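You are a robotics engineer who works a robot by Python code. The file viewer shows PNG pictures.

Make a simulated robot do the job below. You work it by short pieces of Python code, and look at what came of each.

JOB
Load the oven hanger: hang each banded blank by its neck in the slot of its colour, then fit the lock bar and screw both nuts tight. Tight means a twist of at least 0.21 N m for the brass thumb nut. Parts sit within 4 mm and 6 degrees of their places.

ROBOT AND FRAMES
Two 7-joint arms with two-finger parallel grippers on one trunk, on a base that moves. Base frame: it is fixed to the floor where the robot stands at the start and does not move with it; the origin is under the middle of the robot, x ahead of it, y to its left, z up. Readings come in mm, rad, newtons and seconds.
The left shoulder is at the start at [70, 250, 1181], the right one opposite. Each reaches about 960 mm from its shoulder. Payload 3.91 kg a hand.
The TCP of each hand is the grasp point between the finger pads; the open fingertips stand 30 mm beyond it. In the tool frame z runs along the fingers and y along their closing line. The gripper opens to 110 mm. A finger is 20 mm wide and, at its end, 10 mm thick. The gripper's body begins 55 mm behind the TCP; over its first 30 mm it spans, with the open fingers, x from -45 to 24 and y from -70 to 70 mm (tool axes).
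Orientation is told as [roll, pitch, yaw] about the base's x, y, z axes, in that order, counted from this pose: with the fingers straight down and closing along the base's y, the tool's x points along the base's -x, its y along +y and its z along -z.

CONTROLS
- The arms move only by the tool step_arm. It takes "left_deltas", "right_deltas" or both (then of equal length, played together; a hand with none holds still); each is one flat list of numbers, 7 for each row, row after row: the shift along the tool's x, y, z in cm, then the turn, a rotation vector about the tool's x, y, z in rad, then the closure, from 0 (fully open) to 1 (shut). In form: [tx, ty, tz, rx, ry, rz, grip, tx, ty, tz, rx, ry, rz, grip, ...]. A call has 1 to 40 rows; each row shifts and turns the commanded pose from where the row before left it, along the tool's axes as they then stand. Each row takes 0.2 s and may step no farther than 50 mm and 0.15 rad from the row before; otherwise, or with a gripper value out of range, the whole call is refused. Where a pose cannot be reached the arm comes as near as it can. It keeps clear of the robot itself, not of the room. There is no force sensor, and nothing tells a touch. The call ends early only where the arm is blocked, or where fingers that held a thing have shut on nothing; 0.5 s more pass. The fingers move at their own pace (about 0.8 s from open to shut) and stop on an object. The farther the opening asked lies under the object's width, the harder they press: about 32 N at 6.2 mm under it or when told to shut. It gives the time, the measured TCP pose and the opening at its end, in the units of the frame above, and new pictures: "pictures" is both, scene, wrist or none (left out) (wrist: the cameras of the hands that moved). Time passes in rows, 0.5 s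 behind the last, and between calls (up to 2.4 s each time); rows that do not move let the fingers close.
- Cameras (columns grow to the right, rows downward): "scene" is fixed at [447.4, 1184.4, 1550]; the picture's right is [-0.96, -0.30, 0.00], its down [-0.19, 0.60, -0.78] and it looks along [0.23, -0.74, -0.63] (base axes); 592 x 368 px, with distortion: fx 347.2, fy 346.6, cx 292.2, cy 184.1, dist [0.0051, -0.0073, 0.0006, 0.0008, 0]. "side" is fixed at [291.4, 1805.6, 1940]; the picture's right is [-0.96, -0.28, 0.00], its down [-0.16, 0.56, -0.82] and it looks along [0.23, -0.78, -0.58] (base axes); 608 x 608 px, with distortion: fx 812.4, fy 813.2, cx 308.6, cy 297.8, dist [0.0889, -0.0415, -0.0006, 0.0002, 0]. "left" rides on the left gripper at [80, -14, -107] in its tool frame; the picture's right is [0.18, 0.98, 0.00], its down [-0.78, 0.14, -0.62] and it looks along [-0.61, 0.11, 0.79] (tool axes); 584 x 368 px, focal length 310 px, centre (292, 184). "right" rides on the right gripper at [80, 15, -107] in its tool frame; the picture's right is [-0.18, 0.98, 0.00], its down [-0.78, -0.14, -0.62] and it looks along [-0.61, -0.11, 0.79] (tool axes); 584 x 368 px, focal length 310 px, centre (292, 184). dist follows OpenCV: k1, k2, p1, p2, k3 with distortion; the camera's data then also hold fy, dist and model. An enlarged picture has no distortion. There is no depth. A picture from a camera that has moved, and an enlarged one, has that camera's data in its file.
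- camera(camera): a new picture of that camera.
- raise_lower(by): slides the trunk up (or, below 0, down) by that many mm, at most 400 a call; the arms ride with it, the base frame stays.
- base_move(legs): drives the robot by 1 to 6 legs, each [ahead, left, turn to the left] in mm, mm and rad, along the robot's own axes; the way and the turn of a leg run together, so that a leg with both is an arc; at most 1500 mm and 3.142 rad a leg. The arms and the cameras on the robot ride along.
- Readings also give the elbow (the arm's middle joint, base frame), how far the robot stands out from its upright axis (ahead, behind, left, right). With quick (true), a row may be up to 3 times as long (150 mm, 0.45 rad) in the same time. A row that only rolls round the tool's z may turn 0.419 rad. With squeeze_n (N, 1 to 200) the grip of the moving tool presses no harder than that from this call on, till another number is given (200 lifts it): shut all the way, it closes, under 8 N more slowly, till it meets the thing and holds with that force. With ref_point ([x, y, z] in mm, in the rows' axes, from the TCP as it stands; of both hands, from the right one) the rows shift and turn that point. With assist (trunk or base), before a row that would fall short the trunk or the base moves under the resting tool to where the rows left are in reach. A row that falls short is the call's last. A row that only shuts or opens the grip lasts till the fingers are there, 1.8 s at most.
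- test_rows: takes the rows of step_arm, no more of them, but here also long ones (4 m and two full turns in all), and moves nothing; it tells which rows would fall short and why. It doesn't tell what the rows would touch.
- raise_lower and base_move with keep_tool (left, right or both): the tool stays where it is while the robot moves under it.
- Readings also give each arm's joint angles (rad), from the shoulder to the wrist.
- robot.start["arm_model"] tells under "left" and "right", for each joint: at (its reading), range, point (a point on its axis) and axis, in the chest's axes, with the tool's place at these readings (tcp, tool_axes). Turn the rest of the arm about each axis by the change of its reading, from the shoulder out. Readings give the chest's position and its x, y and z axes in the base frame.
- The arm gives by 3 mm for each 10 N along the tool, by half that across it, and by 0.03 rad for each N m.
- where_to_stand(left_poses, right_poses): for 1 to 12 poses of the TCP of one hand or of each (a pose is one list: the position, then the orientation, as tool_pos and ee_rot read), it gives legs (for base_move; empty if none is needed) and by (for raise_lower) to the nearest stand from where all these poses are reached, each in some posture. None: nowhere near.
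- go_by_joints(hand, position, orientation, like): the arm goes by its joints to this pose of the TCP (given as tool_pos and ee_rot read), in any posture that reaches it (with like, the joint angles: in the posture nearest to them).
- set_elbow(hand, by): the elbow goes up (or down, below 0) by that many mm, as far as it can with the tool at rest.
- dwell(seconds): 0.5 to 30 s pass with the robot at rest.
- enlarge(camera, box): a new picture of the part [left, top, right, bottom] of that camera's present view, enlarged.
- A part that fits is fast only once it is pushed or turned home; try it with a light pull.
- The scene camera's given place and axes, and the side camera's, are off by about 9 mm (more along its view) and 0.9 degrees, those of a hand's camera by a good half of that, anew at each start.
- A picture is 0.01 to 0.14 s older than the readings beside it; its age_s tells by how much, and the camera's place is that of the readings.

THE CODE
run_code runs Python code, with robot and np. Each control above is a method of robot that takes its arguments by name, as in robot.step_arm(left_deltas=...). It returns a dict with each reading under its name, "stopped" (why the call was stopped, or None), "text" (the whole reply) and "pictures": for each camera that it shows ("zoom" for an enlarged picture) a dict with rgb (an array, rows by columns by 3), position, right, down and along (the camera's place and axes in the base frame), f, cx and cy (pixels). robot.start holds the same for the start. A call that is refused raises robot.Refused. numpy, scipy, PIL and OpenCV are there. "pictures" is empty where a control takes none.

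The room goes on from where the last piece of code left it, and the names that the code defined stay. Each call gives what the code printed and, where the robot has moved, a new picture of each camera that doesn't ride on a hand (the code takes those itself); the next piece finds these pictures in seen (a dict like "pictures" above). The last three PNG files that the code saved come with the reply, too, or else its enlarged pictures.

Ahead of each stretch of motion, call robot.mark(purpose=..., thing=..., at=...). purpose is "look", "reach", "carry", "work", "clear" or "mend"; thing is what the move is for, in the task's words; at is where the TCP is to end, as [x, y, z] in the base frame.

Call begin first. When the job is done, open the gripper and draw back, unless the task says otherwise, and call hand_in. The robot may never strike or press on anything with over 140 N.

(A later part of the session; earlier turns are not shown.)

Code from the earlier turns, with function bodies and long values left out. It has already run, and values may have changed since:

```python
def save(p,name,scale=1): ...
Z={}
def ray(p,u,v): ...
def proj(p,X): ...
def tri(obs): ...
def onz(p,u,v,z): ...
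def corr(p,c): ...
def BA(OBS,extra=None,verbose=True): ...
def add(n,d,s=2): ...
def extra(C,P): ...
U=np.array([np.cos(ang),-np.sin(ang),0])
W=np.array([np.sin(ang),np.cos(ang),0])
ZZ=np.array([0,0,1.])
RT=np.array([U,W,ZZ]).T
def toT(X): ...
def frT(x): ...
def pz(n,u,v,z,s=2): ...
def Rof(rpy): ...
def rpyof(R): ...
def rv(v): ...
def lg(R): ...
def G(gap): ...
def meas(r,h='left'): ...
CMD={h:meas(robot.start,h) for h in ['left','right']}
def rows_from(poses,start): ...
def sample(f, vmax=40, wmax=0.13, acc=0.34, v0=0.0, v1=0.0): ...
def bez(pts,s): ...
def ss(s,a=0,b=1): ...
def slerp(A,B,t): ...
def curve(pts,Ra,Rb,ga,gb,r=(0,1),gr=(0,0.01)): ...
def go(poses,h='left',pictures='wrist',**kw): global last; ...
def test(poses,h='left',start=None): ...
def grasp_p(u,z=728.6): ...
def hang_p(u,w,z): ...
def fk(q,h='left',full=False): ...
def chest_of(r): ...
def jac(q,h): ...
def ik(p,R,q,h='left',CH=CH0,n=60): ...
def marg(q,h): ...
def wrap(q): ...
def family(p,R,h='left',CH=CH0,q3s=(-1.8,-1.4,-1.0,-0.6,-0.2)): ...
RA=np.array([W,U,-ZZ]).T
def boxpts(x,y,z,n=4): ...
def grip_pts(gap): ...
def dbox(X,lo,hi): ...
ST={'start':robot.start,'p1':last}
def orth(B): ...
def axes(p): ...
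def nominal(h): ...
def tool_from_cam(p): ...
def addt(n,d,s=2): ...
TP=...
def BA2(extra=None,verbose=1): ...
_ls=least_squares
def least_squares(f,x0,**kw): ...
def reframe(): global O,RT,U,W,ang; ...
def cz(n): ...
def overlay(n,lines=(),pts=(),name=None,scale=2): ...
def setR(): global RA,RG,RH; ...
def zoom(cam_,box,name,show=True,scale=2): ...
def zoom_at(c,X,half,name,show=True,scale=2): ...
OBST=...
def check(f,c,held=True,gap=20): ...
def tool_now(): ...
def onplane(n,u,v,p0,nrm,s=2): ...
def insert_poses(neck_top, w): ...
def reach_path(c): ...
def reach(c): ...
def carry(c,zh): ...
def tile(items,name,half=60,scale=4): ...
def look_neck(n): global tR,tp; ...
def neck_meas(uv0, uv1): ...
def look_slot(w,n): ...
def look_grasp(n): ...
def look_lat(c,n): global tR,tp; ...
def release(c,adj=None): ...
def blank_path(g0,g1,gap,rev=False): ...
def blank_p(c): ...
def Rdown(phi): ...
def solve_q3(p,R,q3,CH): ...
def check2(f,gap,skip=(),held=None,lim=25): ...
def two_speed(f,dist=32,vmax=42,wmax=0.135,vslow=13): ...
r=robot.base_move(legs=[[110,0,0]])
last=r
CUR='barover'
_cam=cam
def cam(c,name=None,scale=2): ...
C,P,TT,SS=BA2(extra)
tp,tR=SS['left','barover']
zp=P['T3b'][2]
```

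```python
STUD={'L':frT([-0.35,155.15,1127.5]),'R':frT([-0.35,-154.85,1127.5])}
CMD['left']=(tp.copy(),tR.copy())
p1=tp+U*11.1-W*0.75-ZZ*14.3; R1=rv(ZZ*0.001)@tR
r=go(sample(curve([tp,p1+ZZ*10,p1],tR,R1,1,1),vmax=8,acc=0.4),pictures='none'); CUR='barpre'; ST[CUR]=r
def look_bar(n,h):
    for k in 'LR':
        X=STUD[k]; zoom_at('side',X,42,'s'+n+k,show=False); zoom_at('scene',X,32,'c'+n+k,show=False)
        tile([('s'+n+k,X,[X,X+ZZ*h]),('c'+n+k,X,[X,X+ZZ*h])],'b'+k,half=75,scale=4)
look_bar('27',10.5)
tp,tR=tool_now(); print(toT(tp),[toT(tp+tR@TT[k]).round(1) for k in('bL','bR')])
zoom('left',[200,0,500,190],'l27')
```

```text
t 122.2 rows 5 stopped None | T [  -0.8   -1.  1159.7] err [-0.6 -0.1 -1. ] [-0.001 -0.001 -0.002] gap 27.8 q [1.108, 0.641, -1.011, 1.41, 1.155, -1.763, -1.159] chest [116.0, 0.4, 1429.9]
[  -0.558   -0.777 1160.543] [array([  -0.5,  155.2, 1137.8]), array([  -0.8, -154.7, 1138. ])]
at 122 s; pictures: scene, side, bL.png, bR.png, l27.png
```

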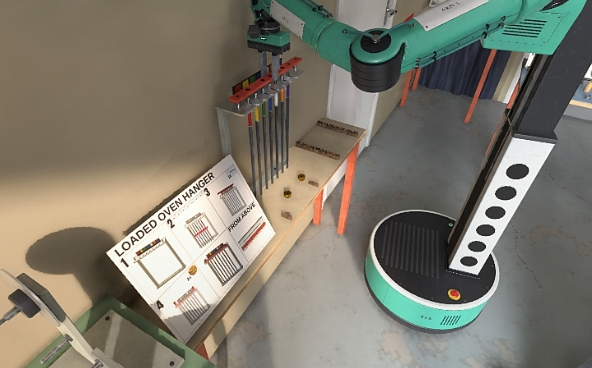

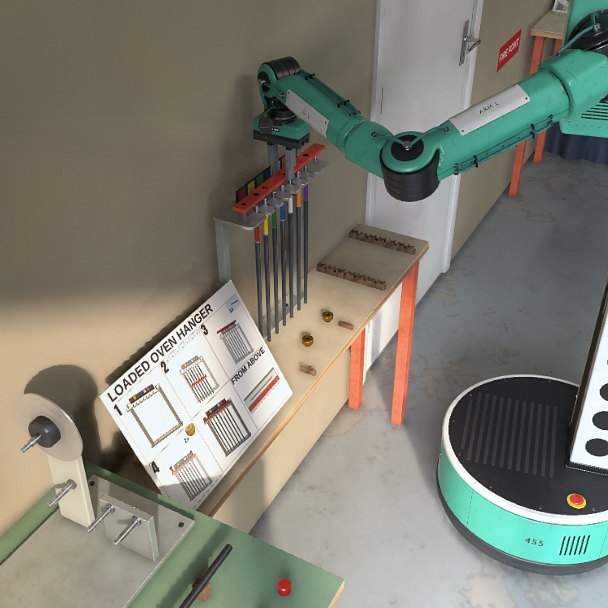

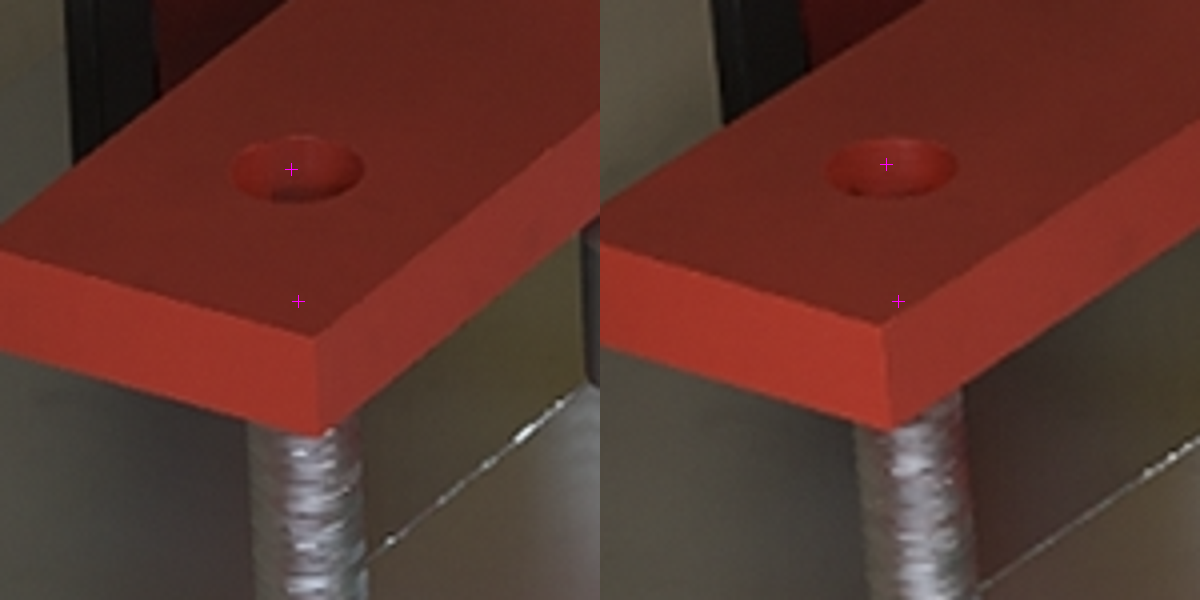

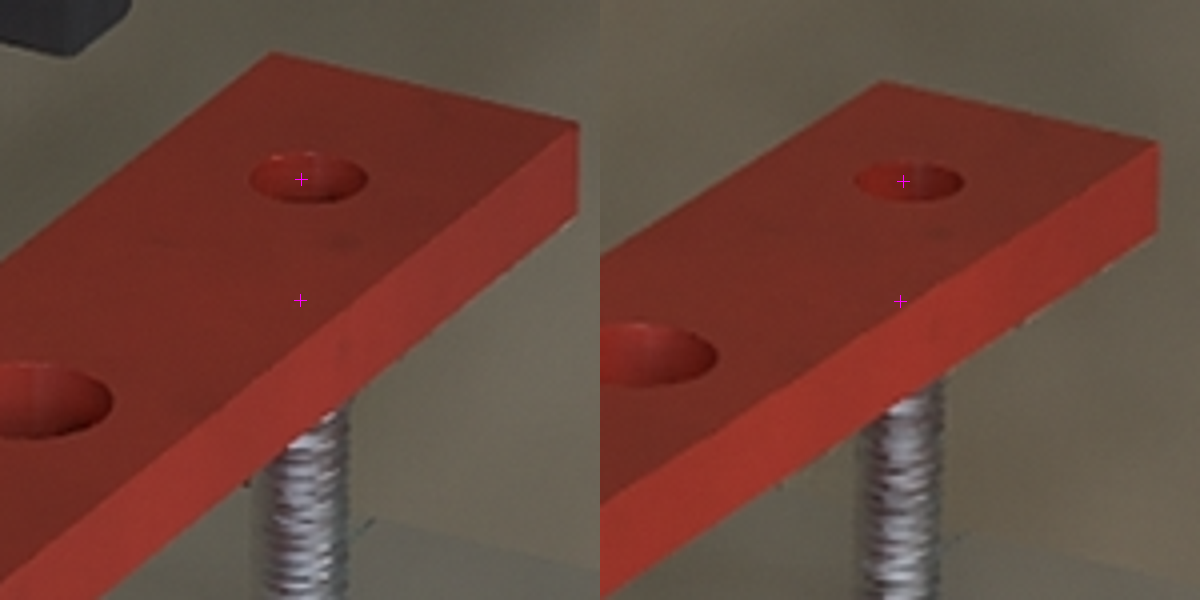

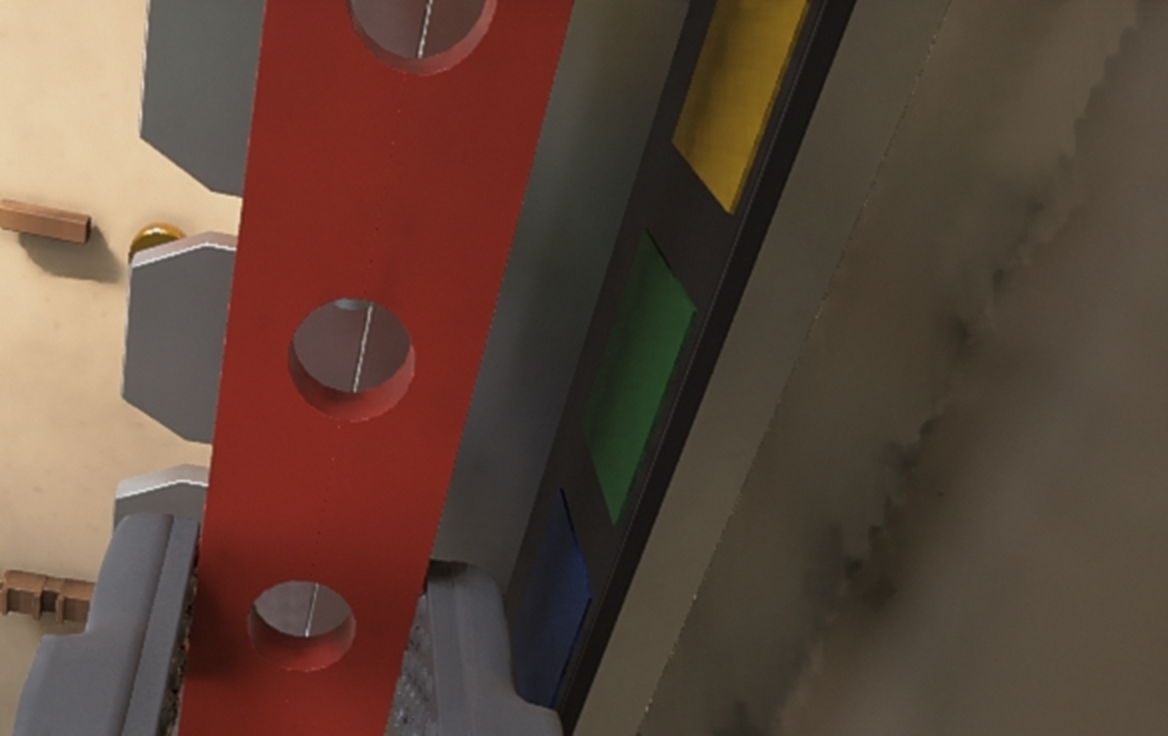

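```python
p0,R=CMD['left']
r=go([(p0+U*0.4-ZZ*d,R,1.0) for d in (1,3,6,10,13.5)],pictures='none'); CUR='barmid'; ST[CUR]=r
def look_bar(n,h):
    it=[]
    for k in 'LR':
        X=STUD[k]; zoom_at('side',X,42,'s'+n+k,show=False); it.append(('s'+n+k,X+ZZ*h/2,[X,X+ZZ*h]))
    tile(it,'bb',half=100,scale=3)
look_bar('28',-3)
```

```text
t 123.5 rows 5 stopped None | T [  -0.3   -1.3 1146.3] err [-0.5 -0.4 -0.9] [-0.    -0.001 -0.002] gap 27.8 q [1.093, 0.637, -1.016, 1.401, 1.143, -1.742, -1.164] chest [116.0, 0.4, 1429.9]
at 124 s; pictures: scene, side, bb.png
```

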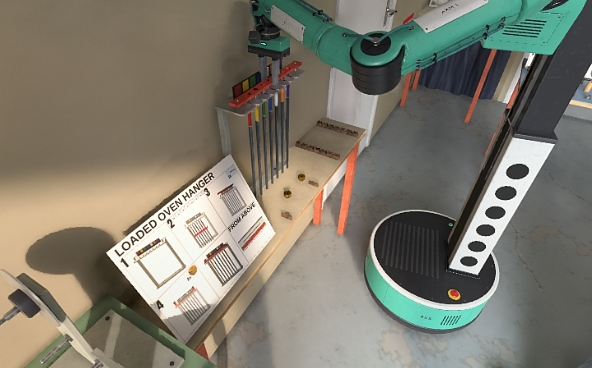

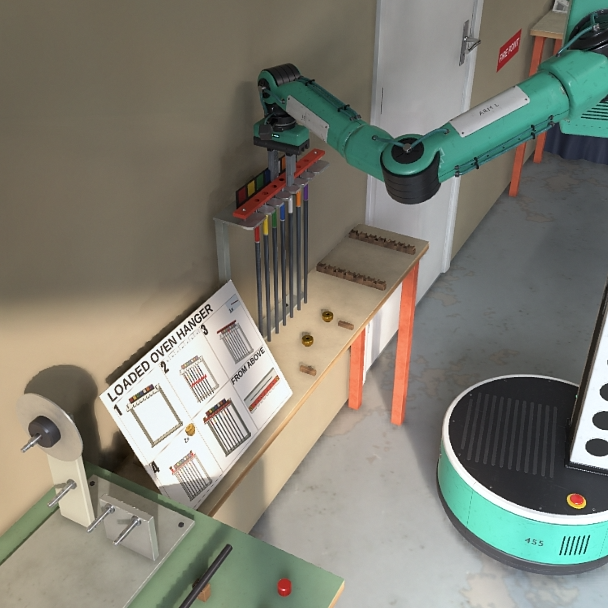

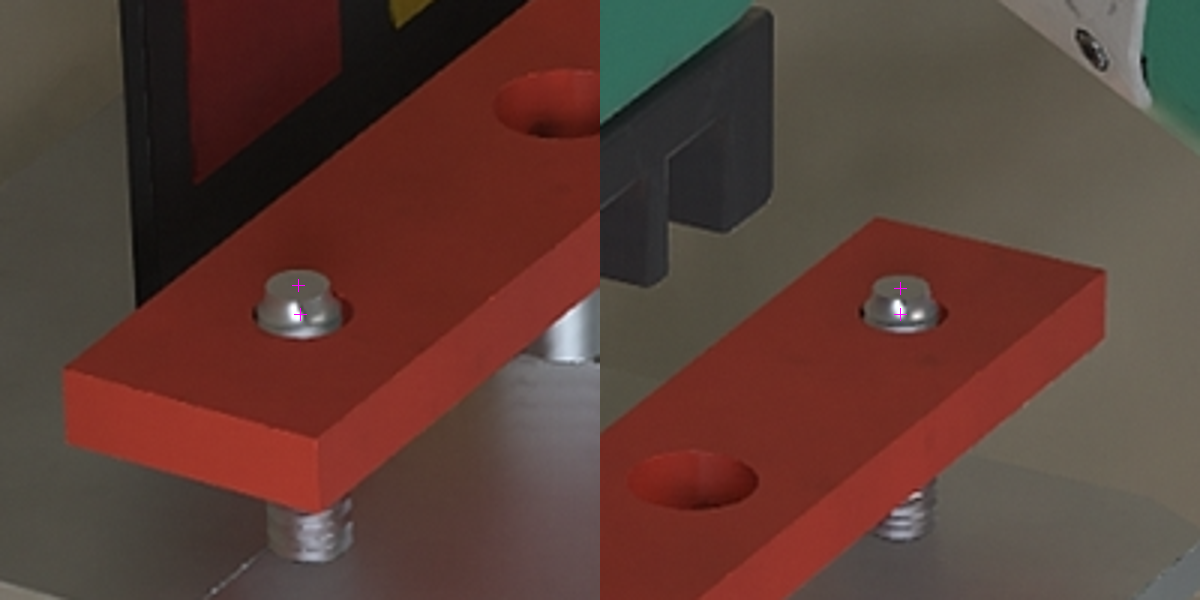

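```python
p0,R=CMD['left']
r=go([(p0-ZZ*d,R,1.0) for d in (2.5,5,8.5,12.5,15.5,17.8)],pictures='none'); CUR='bardown'; ST[CUR]=r
look_bar('29',-20.2)
zoom('side',[222,130,337,245],'s29',scale=1.5)
```

```text
t 125.1 rows 6 stopped None | T [  -0.4   -0.7 1129.5] err [-0.5  0.2  0.1] [-0.001 -0.001 -0.002] gap 27.8 q [1.072, 0.632, -1.023, 1.386, 1.131, -1.712, -1.175] chest [115.3, 0.9, 1429.3]
at 125 s; pictures: scene, side, bb.png, s29.png
```

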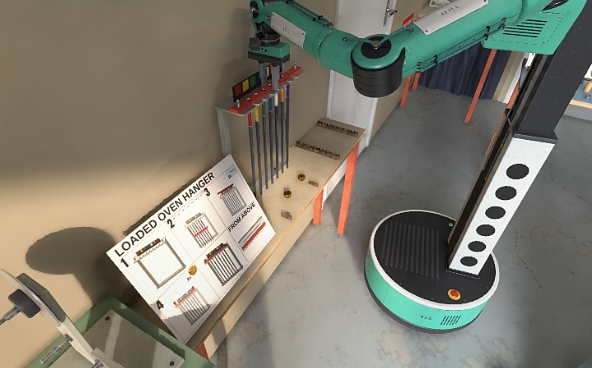

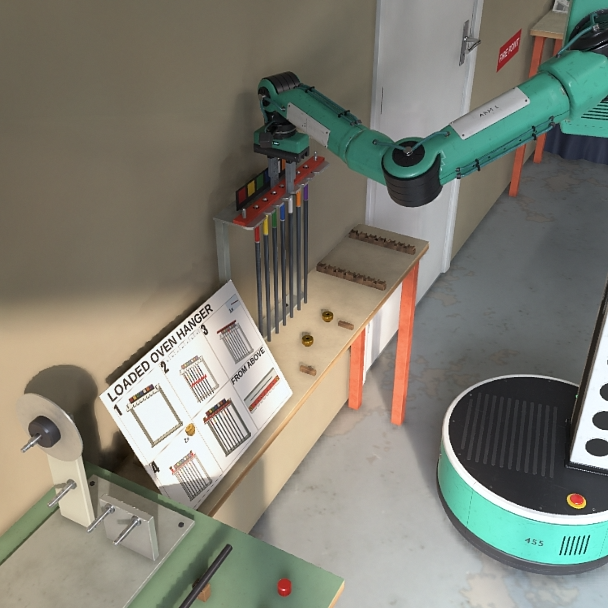

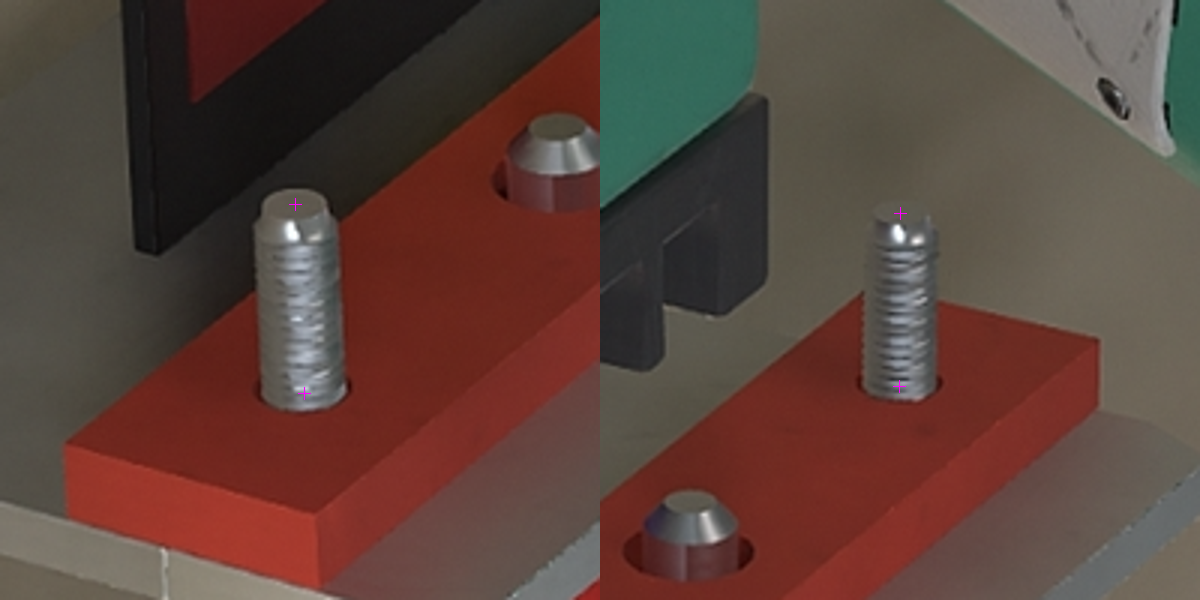

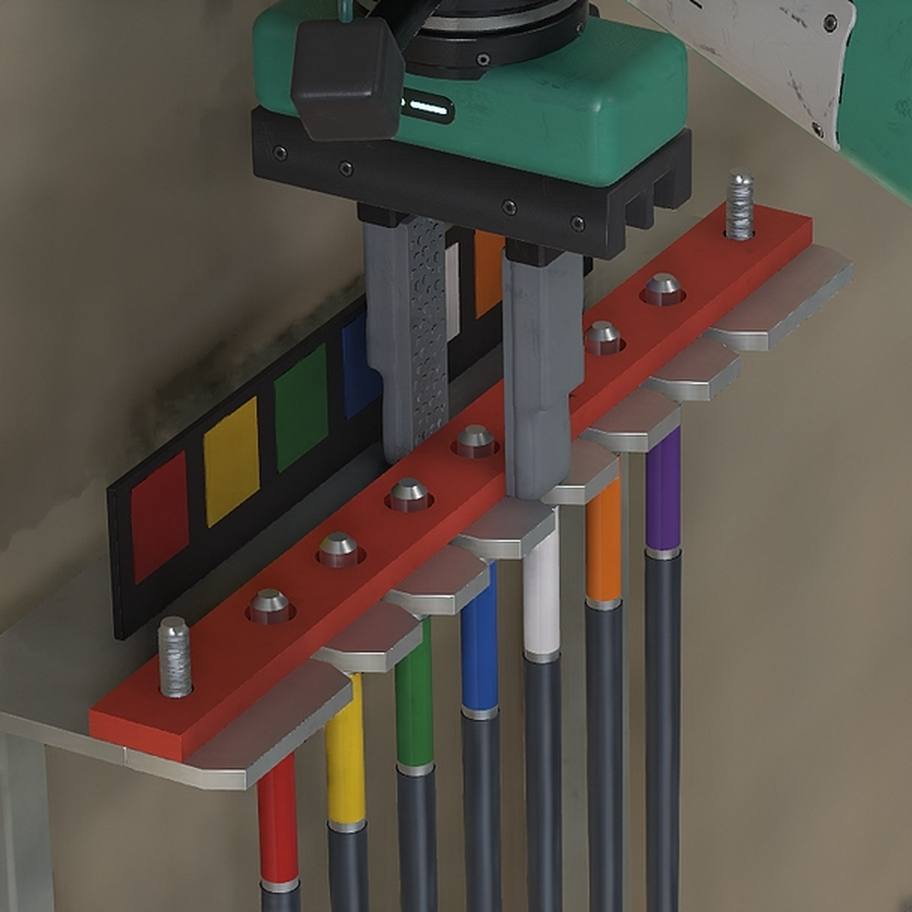

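```python
print('wall floor',pz('sG',689,563,0,1.5),pz('sG',750,481,0,1.5),pz('cF',966,398,0),pz('cF',1046,287,0),'table back',pz('lG',0,437,700),pz('lG',780,725,700),'l1',pz('l1',254,0,0),pz('l1',268,140,0))
def tool_ray(n,u,v,s):
    o,d=ray(cz(n),u/s,v/s); tp,tR=SS['left',Z[n]['st']]; return tR.T@(o-tp),tR.T@d
for uv in [(950,310),(1018,378),(850,408),(872,345),(925,476),(1045,440)]:
    o,d=tool_ray('s4g',*uv,2); print(uv,[(o+d*(y-o[1])/d[1]).round(0) for y in(-5,-20,-35)])
for uv in [(337,257),(424,260),(333,325),(424,335)]:
    o,d=tool_ray('s24',*uv,1.5); print(uv,[(o+d*(x-o[0])/d[0]).round(0) for x in(90,110)])
NUT={'L':frT([-69.4,7.5,737.6]),'R':frT([-66.5,-103.8,737.6])}
p0,R=CMD['left']; p1=p0+ZZ*26; gp=NUT['L']
f=curve([p1,frT([-60,0,1185]),frT([-190,0,1200]),frT([-150,5,900]),frT([-90,7.5,830]),gp+ZZ*50,gp],R,Rdown(180),G(33),G(42),r=(0.42,0.8),gr=(0.2,0.21))
print(check2(f,40,skip=('bar','nuts')))
poses=two_speed(f); print(len(poses)); test([(p1,R,G(33))]+poses)
q=np.array(last['left_joint angles']); CH=chest_of(last)
for p,Q,_ in poses[::3]: q,ok=ik(p,Q,q,CH=CH); print(toT(p).round(0),q.round(2))
```

```text
wall floor [   79.8 -1595.      0. ] [   79.9 -1751.5     0. ] [   70.5 -1577.8     0. ] [   73.  -2194.8     0. ] table back [  80.5 -315.6  700. ] [  80.4 -193.9  700. ] l1 [  81.  -448.9    0. ] [  74.3 -619.4    0. ]
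(950, 310) [array([ 102.,   -5., -122.]), array([ 111.,  -20., -128.]), array([ 121.,  -35., -135.])]
(1018, 378) [array([  90.,   -5., -138.]), array([  99.,  -20., -144.]), array([ 109.,  -35., -151.])]
(850, 408) [array([ 72.,  -5., -99.]), array([  81.,  -20., -106.]), array([  91.,  -35., -113.])]
(872, 345) [array([  88.,   -5., -104.]), array([  98.,  -20., -111.]), array([ 108.,  -35., -118.])]
(925, 476) [array([  60.,   -5., -117.]), array([  70.,  -20., -124.]), array([  80.,  -35., -131.])]
(1045, 440) [array([  77.,   -5., -145.]), array([  86.,  -20., -151.]), array([  96.,  -35., -158.])]
(337, 257) [array([  90.,   -3., -136.]), array([ 110.,  -14., -152.])]
(424, 260) [array([  90.,  -31., -145.]), array([ 110.,  -42., -161.])]
(333, 325) [array([  90.,   -2., -111.]), array([ 110.,  -12., -128.])]
(424, 335) [array([  90.,  -32., -118.]), array([ 110.,  -42., -134.])]
{'studs': (3, 0.03), 'board': (0, 0.0), 'wall': (18, 0.0), 'hung': (16, 0.02), 'plate': (18, 0.68), 'table': (8, 1.0)}
26
every row is in reach
[  -7.   -1. 1159.] [ 1.1   0.64 -1.01  1.41  1.15 -1.76 -1.16]
[ -91.    0. 1145.] [ 0.97  0.82 -0.98  1.71  1.19 -1.75 -1.04]
[-128.    3. 1031.] [ 0.78  0.85 -1.03  1.71  1.08 -1.54 -1.06]
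[-122.    5.  946.] [ 0.68  0.77 -1.03  1.55  0.98 -1.42 -0.78]
[-114.    5.  901.] [ 0.63  0.69 -0.99  1.42  0.91 -1.37 -0.45]
[-103.    6.  862.] [ 0.59  0.61 -0.94  1.29  0.85 -1.32 -0.13]
[-88.   7. 816.] [ 0.57  0.5  -0.88  1.09  0.79 -1.25  0.16]
[-71.   7. 760.] [ 0.62  0.37 -0.89  0.78  0.78 -1.11  0.07]
[-69.   7. 739.] [ 0.63  0.31 -0.89  0.65  0.79 -1.05  0.02]
at 125 s; pictures: scene, side
```

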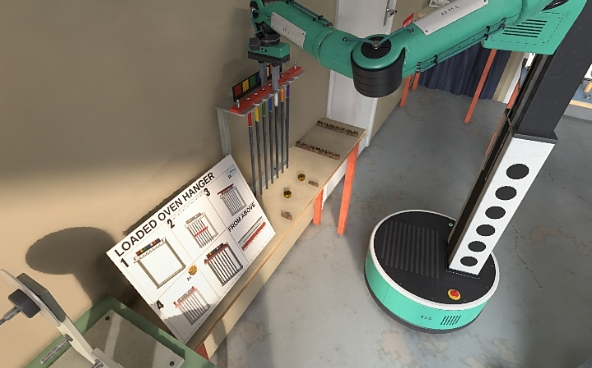

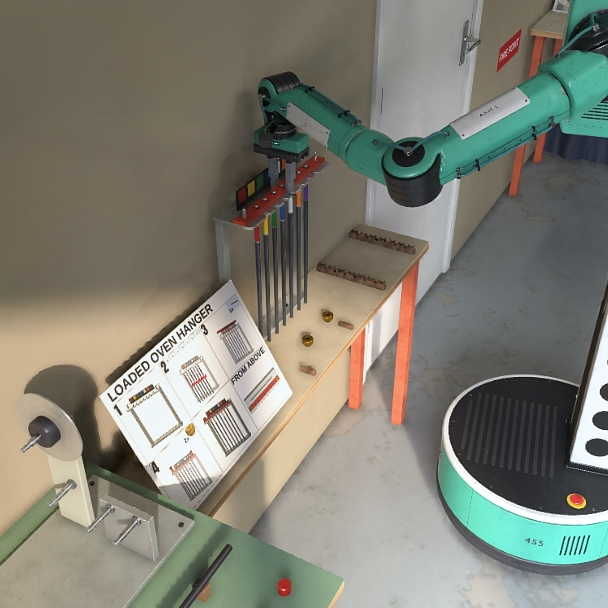

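```python
OBST['wall']=([80,-3000,0],[200,3000,3000]); OBST.pop('bar'); OBST['studs']=([-14,-175,1099],[14,175,1114])
robot.mark(purpose='clear',thing='lock bar',at=p1.tolist())
go([(p0,R,G(33))]+[(p0+ZZ*d,R,G(33)) for d in (4,13,26)],pictures='none')
robot.mark(purpose='reach',thing='brass thumb nut',at=gp.tolist())
r=go(poses[:-3],pictures='none'); CUR='n1a'; ST[CUR]=r
def look_nut(n,X):
    global tp,tR
    tp,tR=tool_now(); SS['left',CUR]=(tp,tR)
    zoom('left',[170,60,410,211],'l'+n,show=False); overlay('l'+n,[],[X,tp+tR@[0,0,(tR.T@(X-tp))[2]]])
look_nut('30',P['nut2'])
zoom_at('side',tp+ZZ*80,90,'s30',scale=1.3)
```

```text
t 126.6 rows 4 stopped None | T [   0.4   -0.1 1155.9] err [0.3 0.7 0.5] [-0.001  0.002  0.   ] gap 32.8 q [1.101, 0.637, -1.009, 1.405, 1.148, -1.758, -1.164] chest [115.5, 1.0, 1429.2]
t 131.7 rows 23 stopped None | T [-69.4   7.3 749. ] err [ 0.6 -0.2 -1.3] [0.002 0.    0.   ] gap 41.8 q [0.606, 0.351, -0.866, 0.754, 0.759, -1.091, 0.061] chest [115.1, 0.8, 1429.7]
at 132 s; pictures: scene, side, l30_o.png, s30.png
```

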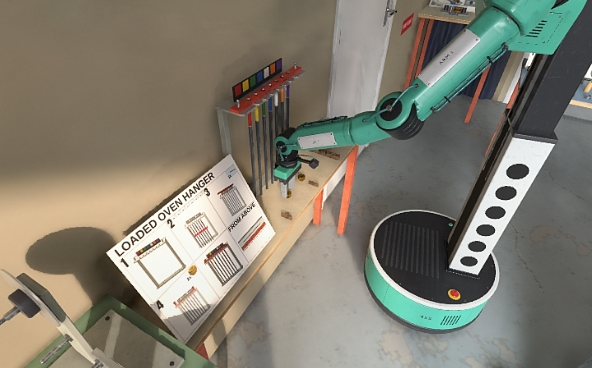

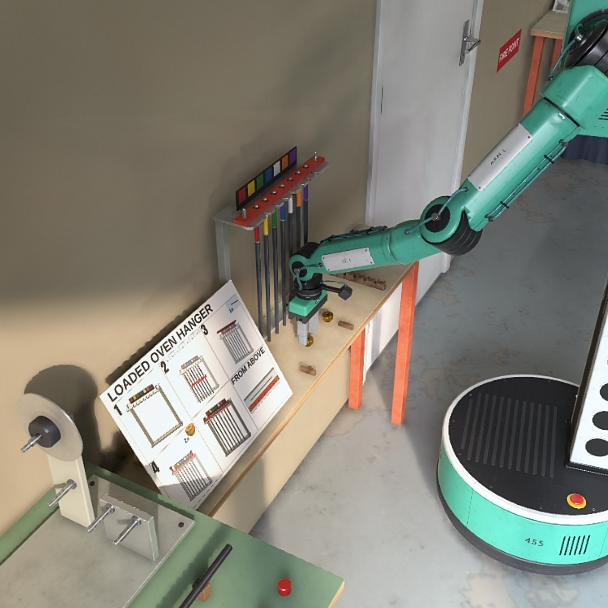

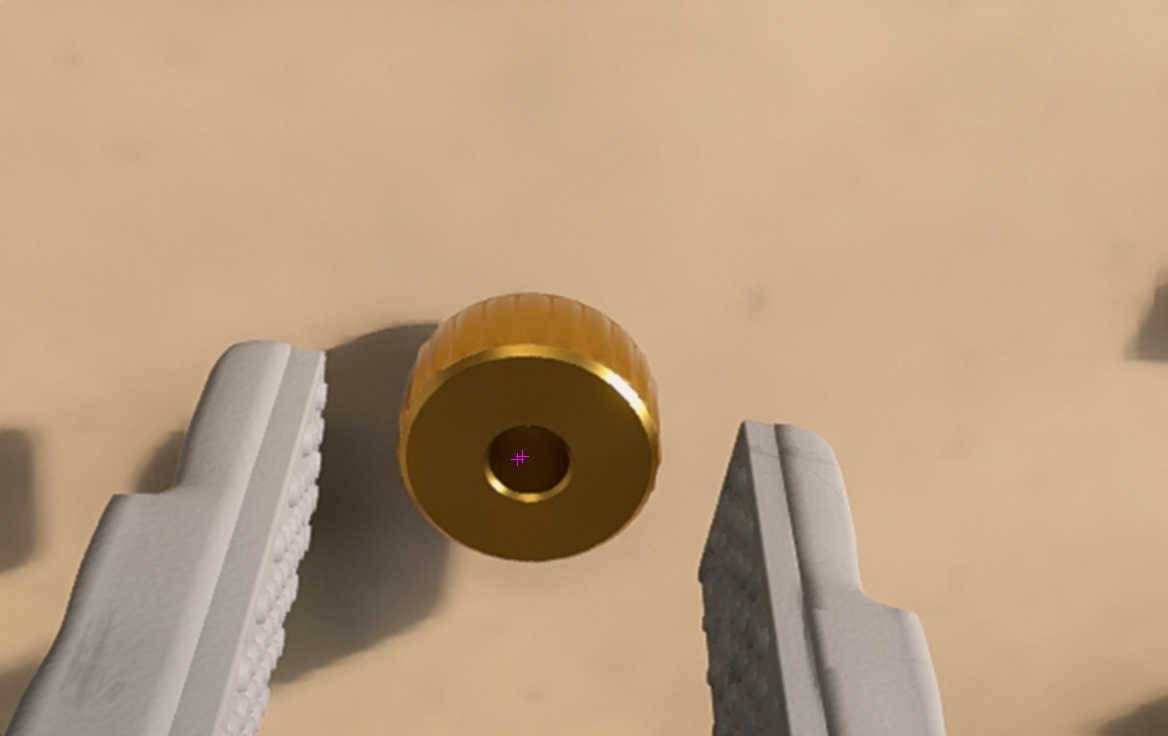

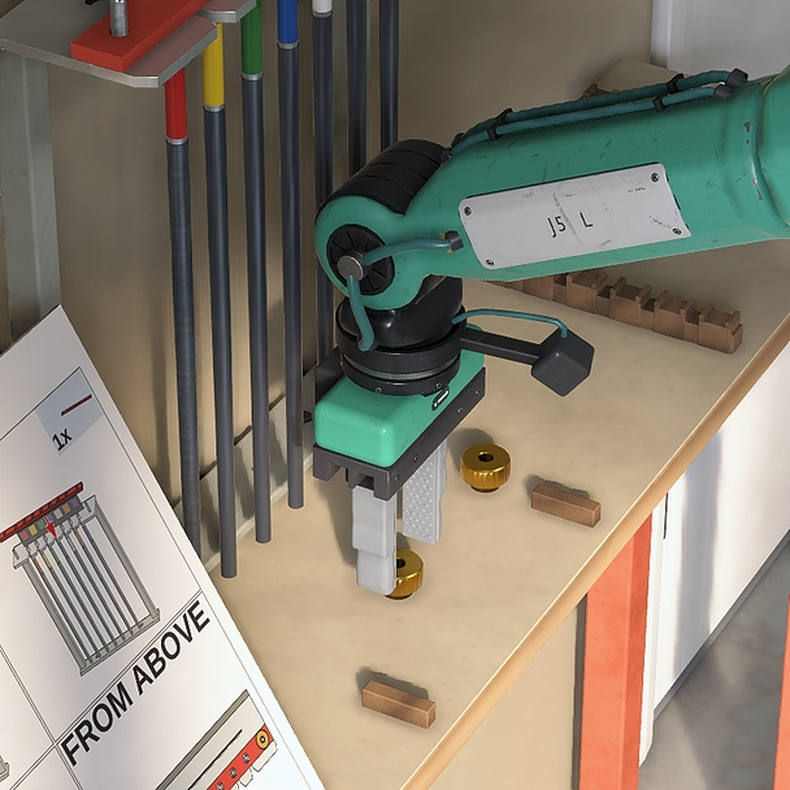

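```python
X=onz(cz('l30'),529/2,463/2,718.0); d=X-(tp+tR@[0,0,19.6]); print(toT(X),d@RT)
p0,R=CMD['left']; gp=p0+d
r=go([(p0+d*[a,a,b],R,G(42)) for a,b in((.7,.4),(1,.8),(1,1))]+[(gp,R,1.0)],pictures='none'); CUR='n1b'; ST[CUR]=r
look_nut('31',X)
def nut_path(k,phi=286):
    p0,R=CMD['left']; a=toT(p0); e=STUD[k]+ZZ*(37.6+5); w=toT(e)[1]
    pts=[p0,p0+ZZ*45,frT([-135,a[1],800]),frT([-150,(a[1]+w)/2,950]),frT([-165,w,1200]),frT([-60,w,1215]),e+ZZ*30,e]
    Rt=Rdown(phi)
    return curve(pts,R,Rt,1,1,r=(0.1,0.6))
f=nut_path('L'); print(check2(f,29,skip=('nuts',),held=boxpts((-15,15),(-15,15),(19,38))))
poses=two_speed(f,dist=15,vslow=10); print(len(poses)); test(poses)
e=poses[-1][0]-ZZ*8
test(poses+[(e,Rdown(ph),1.0) for ph in(230,180,130,58)])
q=np.array(last['left_joint angles']); CH=chest_of(last)
for p,Q,_ in poses[::3]+poses[-1:]: q,ok=ik(p,Q,q,CH=CH); print(toT(p).round(0),q.round(2))
```

```text
[-69.084   8.794 718.   ] [  0.784   0.867 -11.859]
t 133.4 rows 4 stopped None | T [-69.4   9.  738.2] err [-0.2  0.6 -0.3] [0.003 0.    0.   ] gap 26.8 q [0.618, 0.319, -0.862, 0.674, 0.764, -1.056, 0.026] chest [115.0, 0.7, 1429.7]
{'table': (0, 0.0), 'hung': (18, 0.0), 'plate': (25, 0.51), 'wall': (11, 1.0), 'studs': (18, 1.0), 'board': (23, 0.98)}
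26
every row is in reach
every row is in reach
[-70.   8. 745.] [ 0.62  0.32 -0.86  0.68  0.77 -1.07  0.03]
[-99.  21. 810.] [ 0.53  0.5  -0.81  1.09  0.76 -1.25  0.33]
[-115.   39.  864.] [ 0.47  0.59 -0.7   1.29  0.75 -1.39  0.73]
[-124.   59.  919.] [ 0.44  0.64 -0.59  1.43  0.76 -1.52  1.1 ]
[-127.   81.  980.] [ 0.44  0.67 -0.46  1.53  0.77 -1.67  1.46]
[-120.  108. 1060.] [ 0.5   0.67 -0.34  1.58  0.78 -1.85  1.8 ]
[ -76.  143. 1165.] [ 0.75  0.66 -0.33  1.45  0.79 -2.01  1.84]
[  -7.  155. 1184.] [ 0.96  0.56 -0.42  1.16  0.73 -1.96  1.75]
[  -0.  155. 1171.] [ 0.96  0.55 -0.43  1.12  0.72 -1.92  1.74]
[  -0.  155. 1170.] [ 0.96  0.55 -0.43  1.12  0.72 -1.92  1.74]
at 133 s; pictures: scene, side, l31_o.png
```

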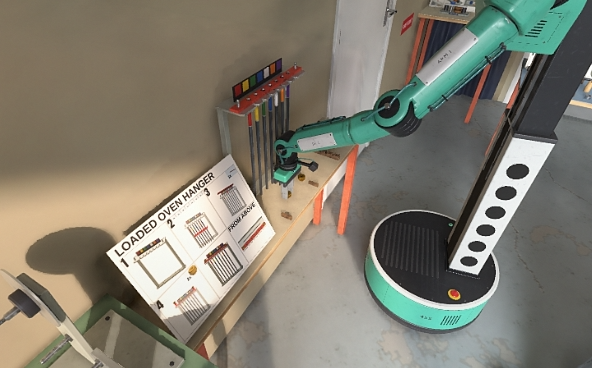

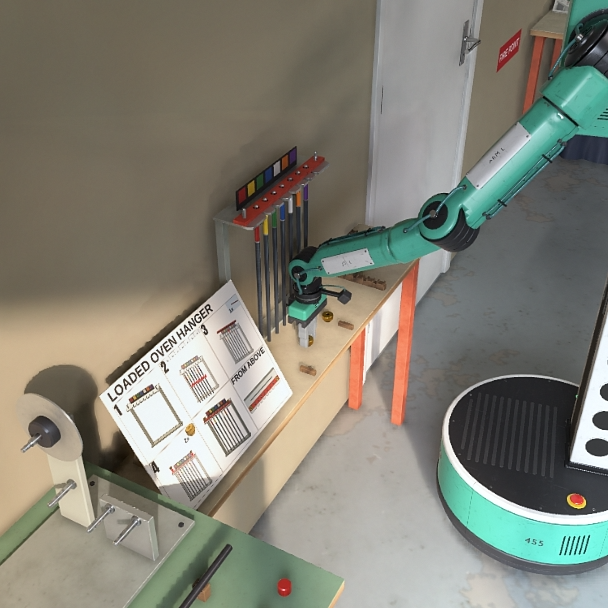

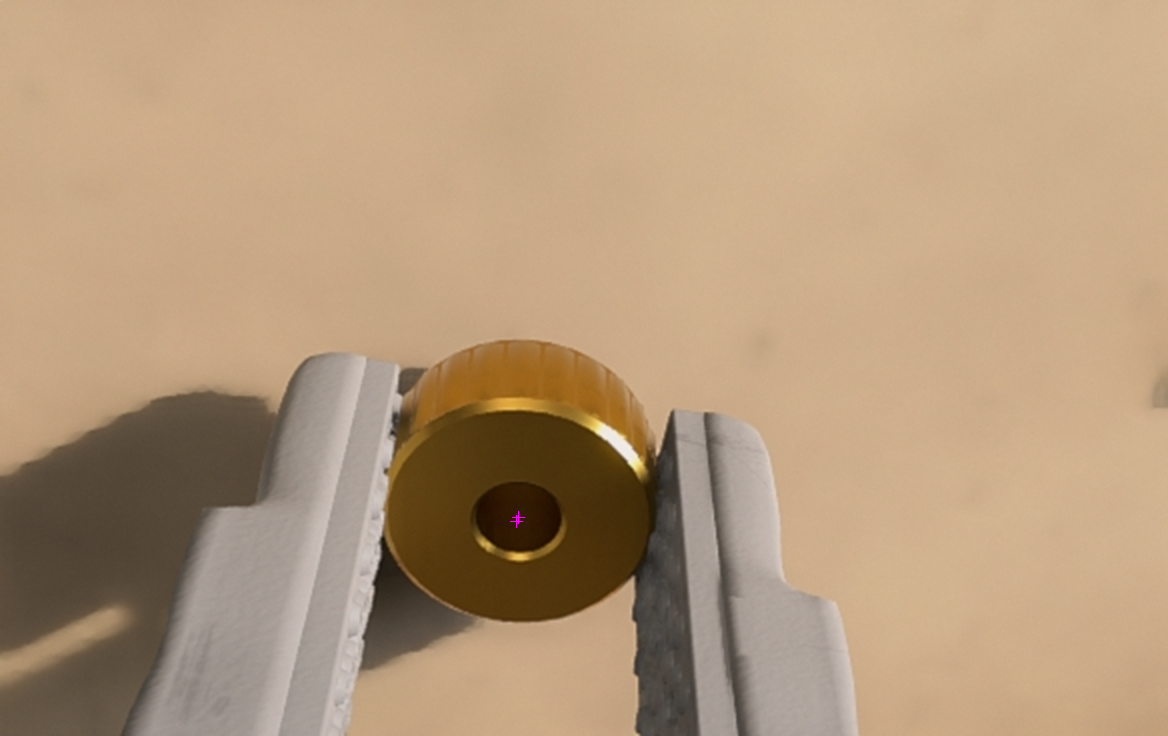

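```python
def elbow_plan(poses,i,q3=-1.55):
    CH=chest_of(last); q=np.array(last['left_joint angles'])
    for p,Q,_ in poses[:i]: q,ok=ik(p,Q,q,CH=CH)
    qe,ok=solve_q3(poses[-1][0],poses[-1][1],q3,CH); qb=qe.copy()
    for p,Q,_ in poses[i-1:][::-1]: qb,ok=ik(p,Q,qb,CH=CH)
    e0,e1=[CH[0]+CH[1]@fk(x,'left',True)[2][3] for x in(q,qb)]
    print(q.round(2),'->',qb.round(2),'end',qe.round(2),e0.round(),e1.round(),'end elbow',(CH[0]+CH[1]@fk(qe,'left',True)[2][3]).round()); return e1[2]-e0[2]
by=elbow_plan(poses,6); print(by,toT(poses[5][0]))
```

```text
[ 0.49  0.56 -0.73  1.23  0.75 -1.35  0.6 ] -> [ 1.04  0.71 -1.79  1.23  1.32 -0.91  0.88] end [ 1.45  0.81 -1.55  1.12  1.53 -1.48  1.95] [ 354.  453. 1132.] [ 451.  496. 1266.] end elbow [ 469.  525. 1396.]
134.32401194355384 [-110.472   33.239  846.274]
at 133 s; pictures: none, as the robot has not moved
```

```python
S=np.linspace(0,1,201); s0=S[np.argmin([np.linalg.norm(f(s)[0]-poses[5][0]) for s in S])]
robot.mark(purpose='carry',thing='brass thumb nut',at=(STUD['L']+ZZ*35).tolist())
go(sample(lambda s:f(s*s0),vmax=42,wmax=0.135,acc=0.3),pictures='none')
r=robot.set_elbow(hand='left',by=125); last=r; p,R=meas(r); print(r['stopped'],r['left_joint angles'],r['left_elbow'],(p-CMD['left'][0])@RT,lg(R@CMD['left'][1].T)@RT,r['left_finger_gap'])
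if not r['stopped'] and np.linalg.norm(p-CMD['left'][0])<2.5:
    r=go(two_speed(lambda s:f(s0+s*(1-s0)),dist=15,vslow=10),pictures='none'); CUR='n1c'; ST[CUR]=r
    tp,tR=tool_now(); look_nut('32',tp+tR@[0,0,20]); print(toT(tp+tR@[0,0,38]))
    X=STUD['L']; zoom_at('side',X,42,'s32',show=False); zoom_at('scene',X,32,'c32',show=False)
    tile([(n,X+ZZ*8,[X,X+ZZ*5,X+ZZ*23]) for n in('s32','c32')],'nt',half=100,scale=3)
```

```text
t 135.3 rows 8 stopped None | T [-111.4   34.6  847. ] err [-0.6  0.9 -0.5] [ 0.004 -0.003 -0.001] gap 26.8 q [0.485, 0.583, -0.752, 1.26, 0.759, -1.344, 0.63] chest [115.0, 1.2, 1429.3]
None [1.014, 0.728, -1.742, 1.264, 1.279, -0.939, 0.902] [443.6, 500.5, 1263.2] [-0.372  0.537 -0.115] [ 0.004 -0.003 -0.001] 26.8
t 141.8 rows 21 stopped None | T [  -0.2  154.9 1168. ] err [ 0.1 -0.2 -2.1] [0.004 0.001 0.003] gap 26.8 q [1.424, 0.82, -1.491, 1.154, 1.485, -1.504, 1.972] chest [116.6, 0.3, 1428.5]
[  -0.747  154.631 1131.027]
at 142 s; pictures: scene, side, l32_o.png, nt.png
```

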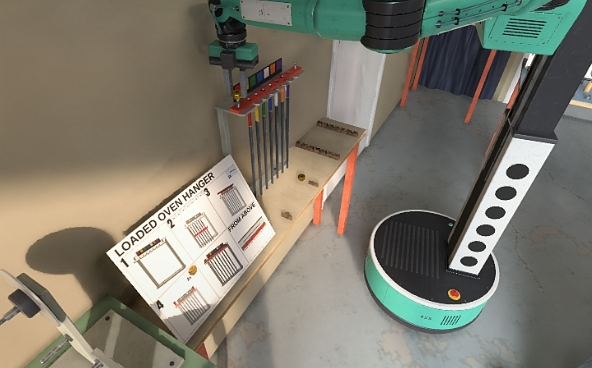

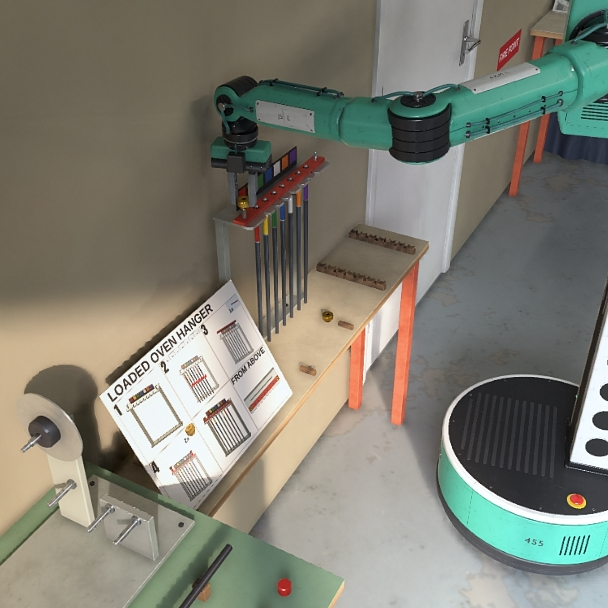

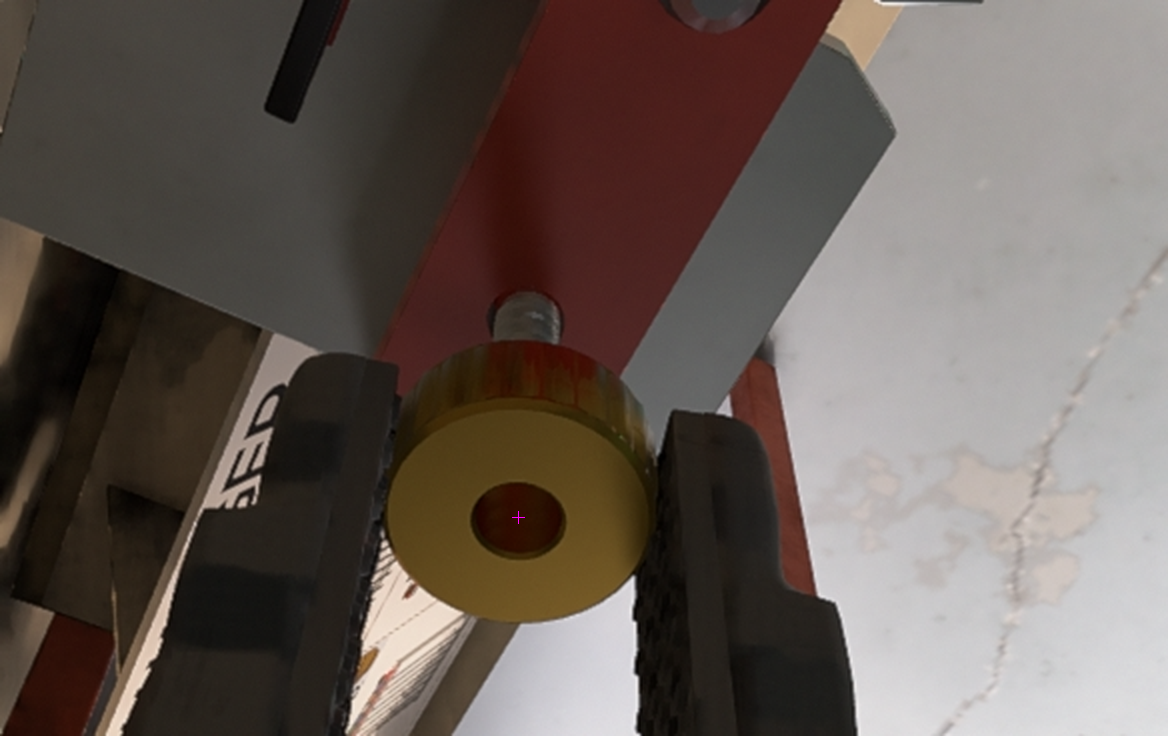

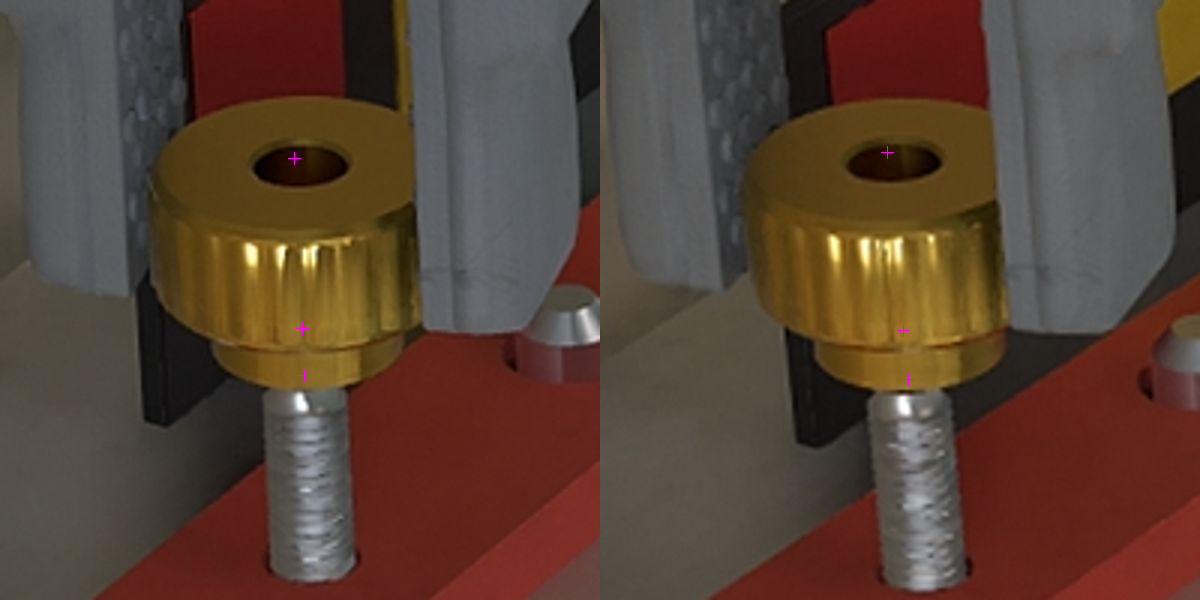

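```python
def nut_offset(k,nl,uv_nut,uv_base,uv0,uv1):
    pl=cz(nl); o,d=ray(pl,uv_nut[0]/2,uv_nut[1]/2); N=o+d*((tp+tR[:,2]*20-o)@tR[:,2])/(d@tR[:,2]); print('nut in tool',tR.T@(N-tp))
    B=STUD[k]-ZZ*20.2
    def f(x):
        r=[(proj(cz('nt0'),N+x)-uv0)/10,(proj(cz('nt1'),N+x)-uv1)/10,x/5]
        if uv_base is not None: r.append((proj(pl,B-x)*2-uv_base)/8)
        return np.concatenate(r)
    s=_ls(f,np.zeros(3)); bot=N+s.x+tR[:,2]*18; print('shift',s.x@RT,'res',s.fun.round(2),'nut bottom - stud top',(bot-STUD[k])@RT); return bot-STUD[k]
off=nut_offset('L','l32',(518.5,520),(526.5,323),(300,163),(894,157))
```

```text
nut in tool [-0.243  0.059 20.   ]
shift [ 0.288 -0.412  0.72 ] res [ 0.09 -0.03  0.05  0.07  0.04 -0.09  0.14  0.14 -0.03] nut bottom - stud top [-0.233 -0.714  4.249]
at 142 s; pictures: none, as the robot has not moved
```

```python
p0,R=CMD['left']; c=-off*[1,1,0]
r=go([(p0+c-ZZ*d,R,1.0) for d in (1.5,4,6.5,8.5)],pictures='none'); CUR='n1d'; ST[CUR]=r
def look_stud(k,n,hs=(0,5,10,15)):
    X=STUD[k]; zoom_at('side',X,42,'s'+n,show=False); zoom_at('scene',X,32,'c'+n,show=False)
    tile([(m,X,[X+ZZ*h for h in hs]) for m in('s'+n,'c'+n)],'nt',half=90,scale=3)
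look_stud('L','33'); tp,tR=tool_now(); print(toT(tp))
```

```text
t 142.9 rows 4 stopped None | T [  -1.6  156.  1160.9] err [-1.5  0.1 -0.7] [0.003 0.001 0.003] gap 26.8 q [1.412, 0.82, -1.491, 1.148, 1.482, -1.492, 1.969] chest [116.6, 0.3, 1428.5]
[  -0.924  155.327 1161.148]
at 143 s; pictures: scene, side, nt.png
```

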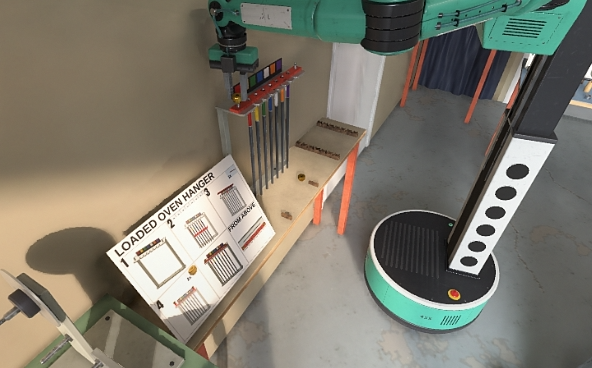

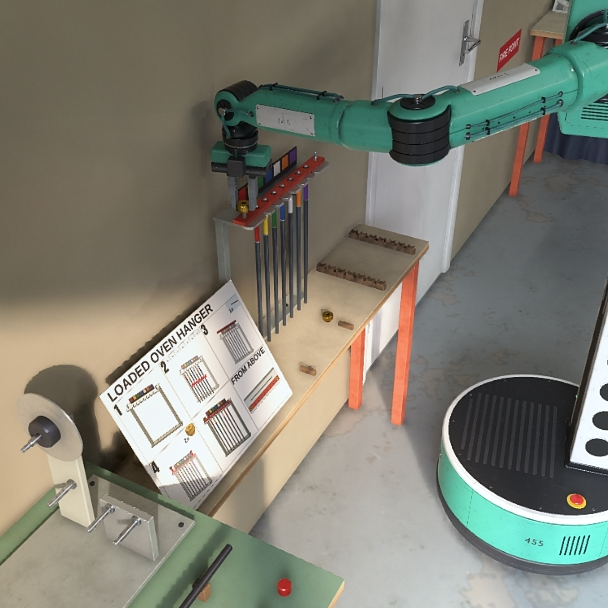

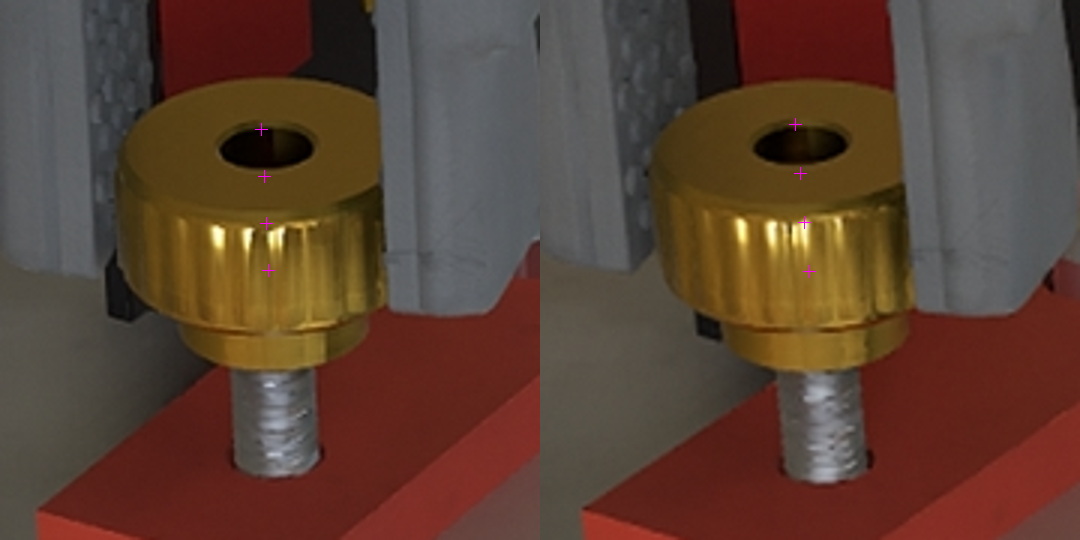

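```python
p0,R=CMD['left']
r=go([(p0+U*0.3-ZZ*d,R,1.0) for d in (1.5,3)],pictures='none'); CUR='n1e'; ST[CUR]=r
look_stud('L','34'); tp,tR=tool_now(); print(toT(tp))
```

```text
t 143.8 rows 2 stopped None | T [  -1.1  155.8 1157.9] err [-1.3 -0.1 -0.7] [0.004 0.001 0.003] gap 26.8 q [1.408, 0.817, -1.491, 1.143, 1.48, -1.489, 1.967] chest [116.7, 0.3, 1428.5]
[  -0.726  155.529 1158.304]
at 144 s; pictures: scene, side, nt.png
```

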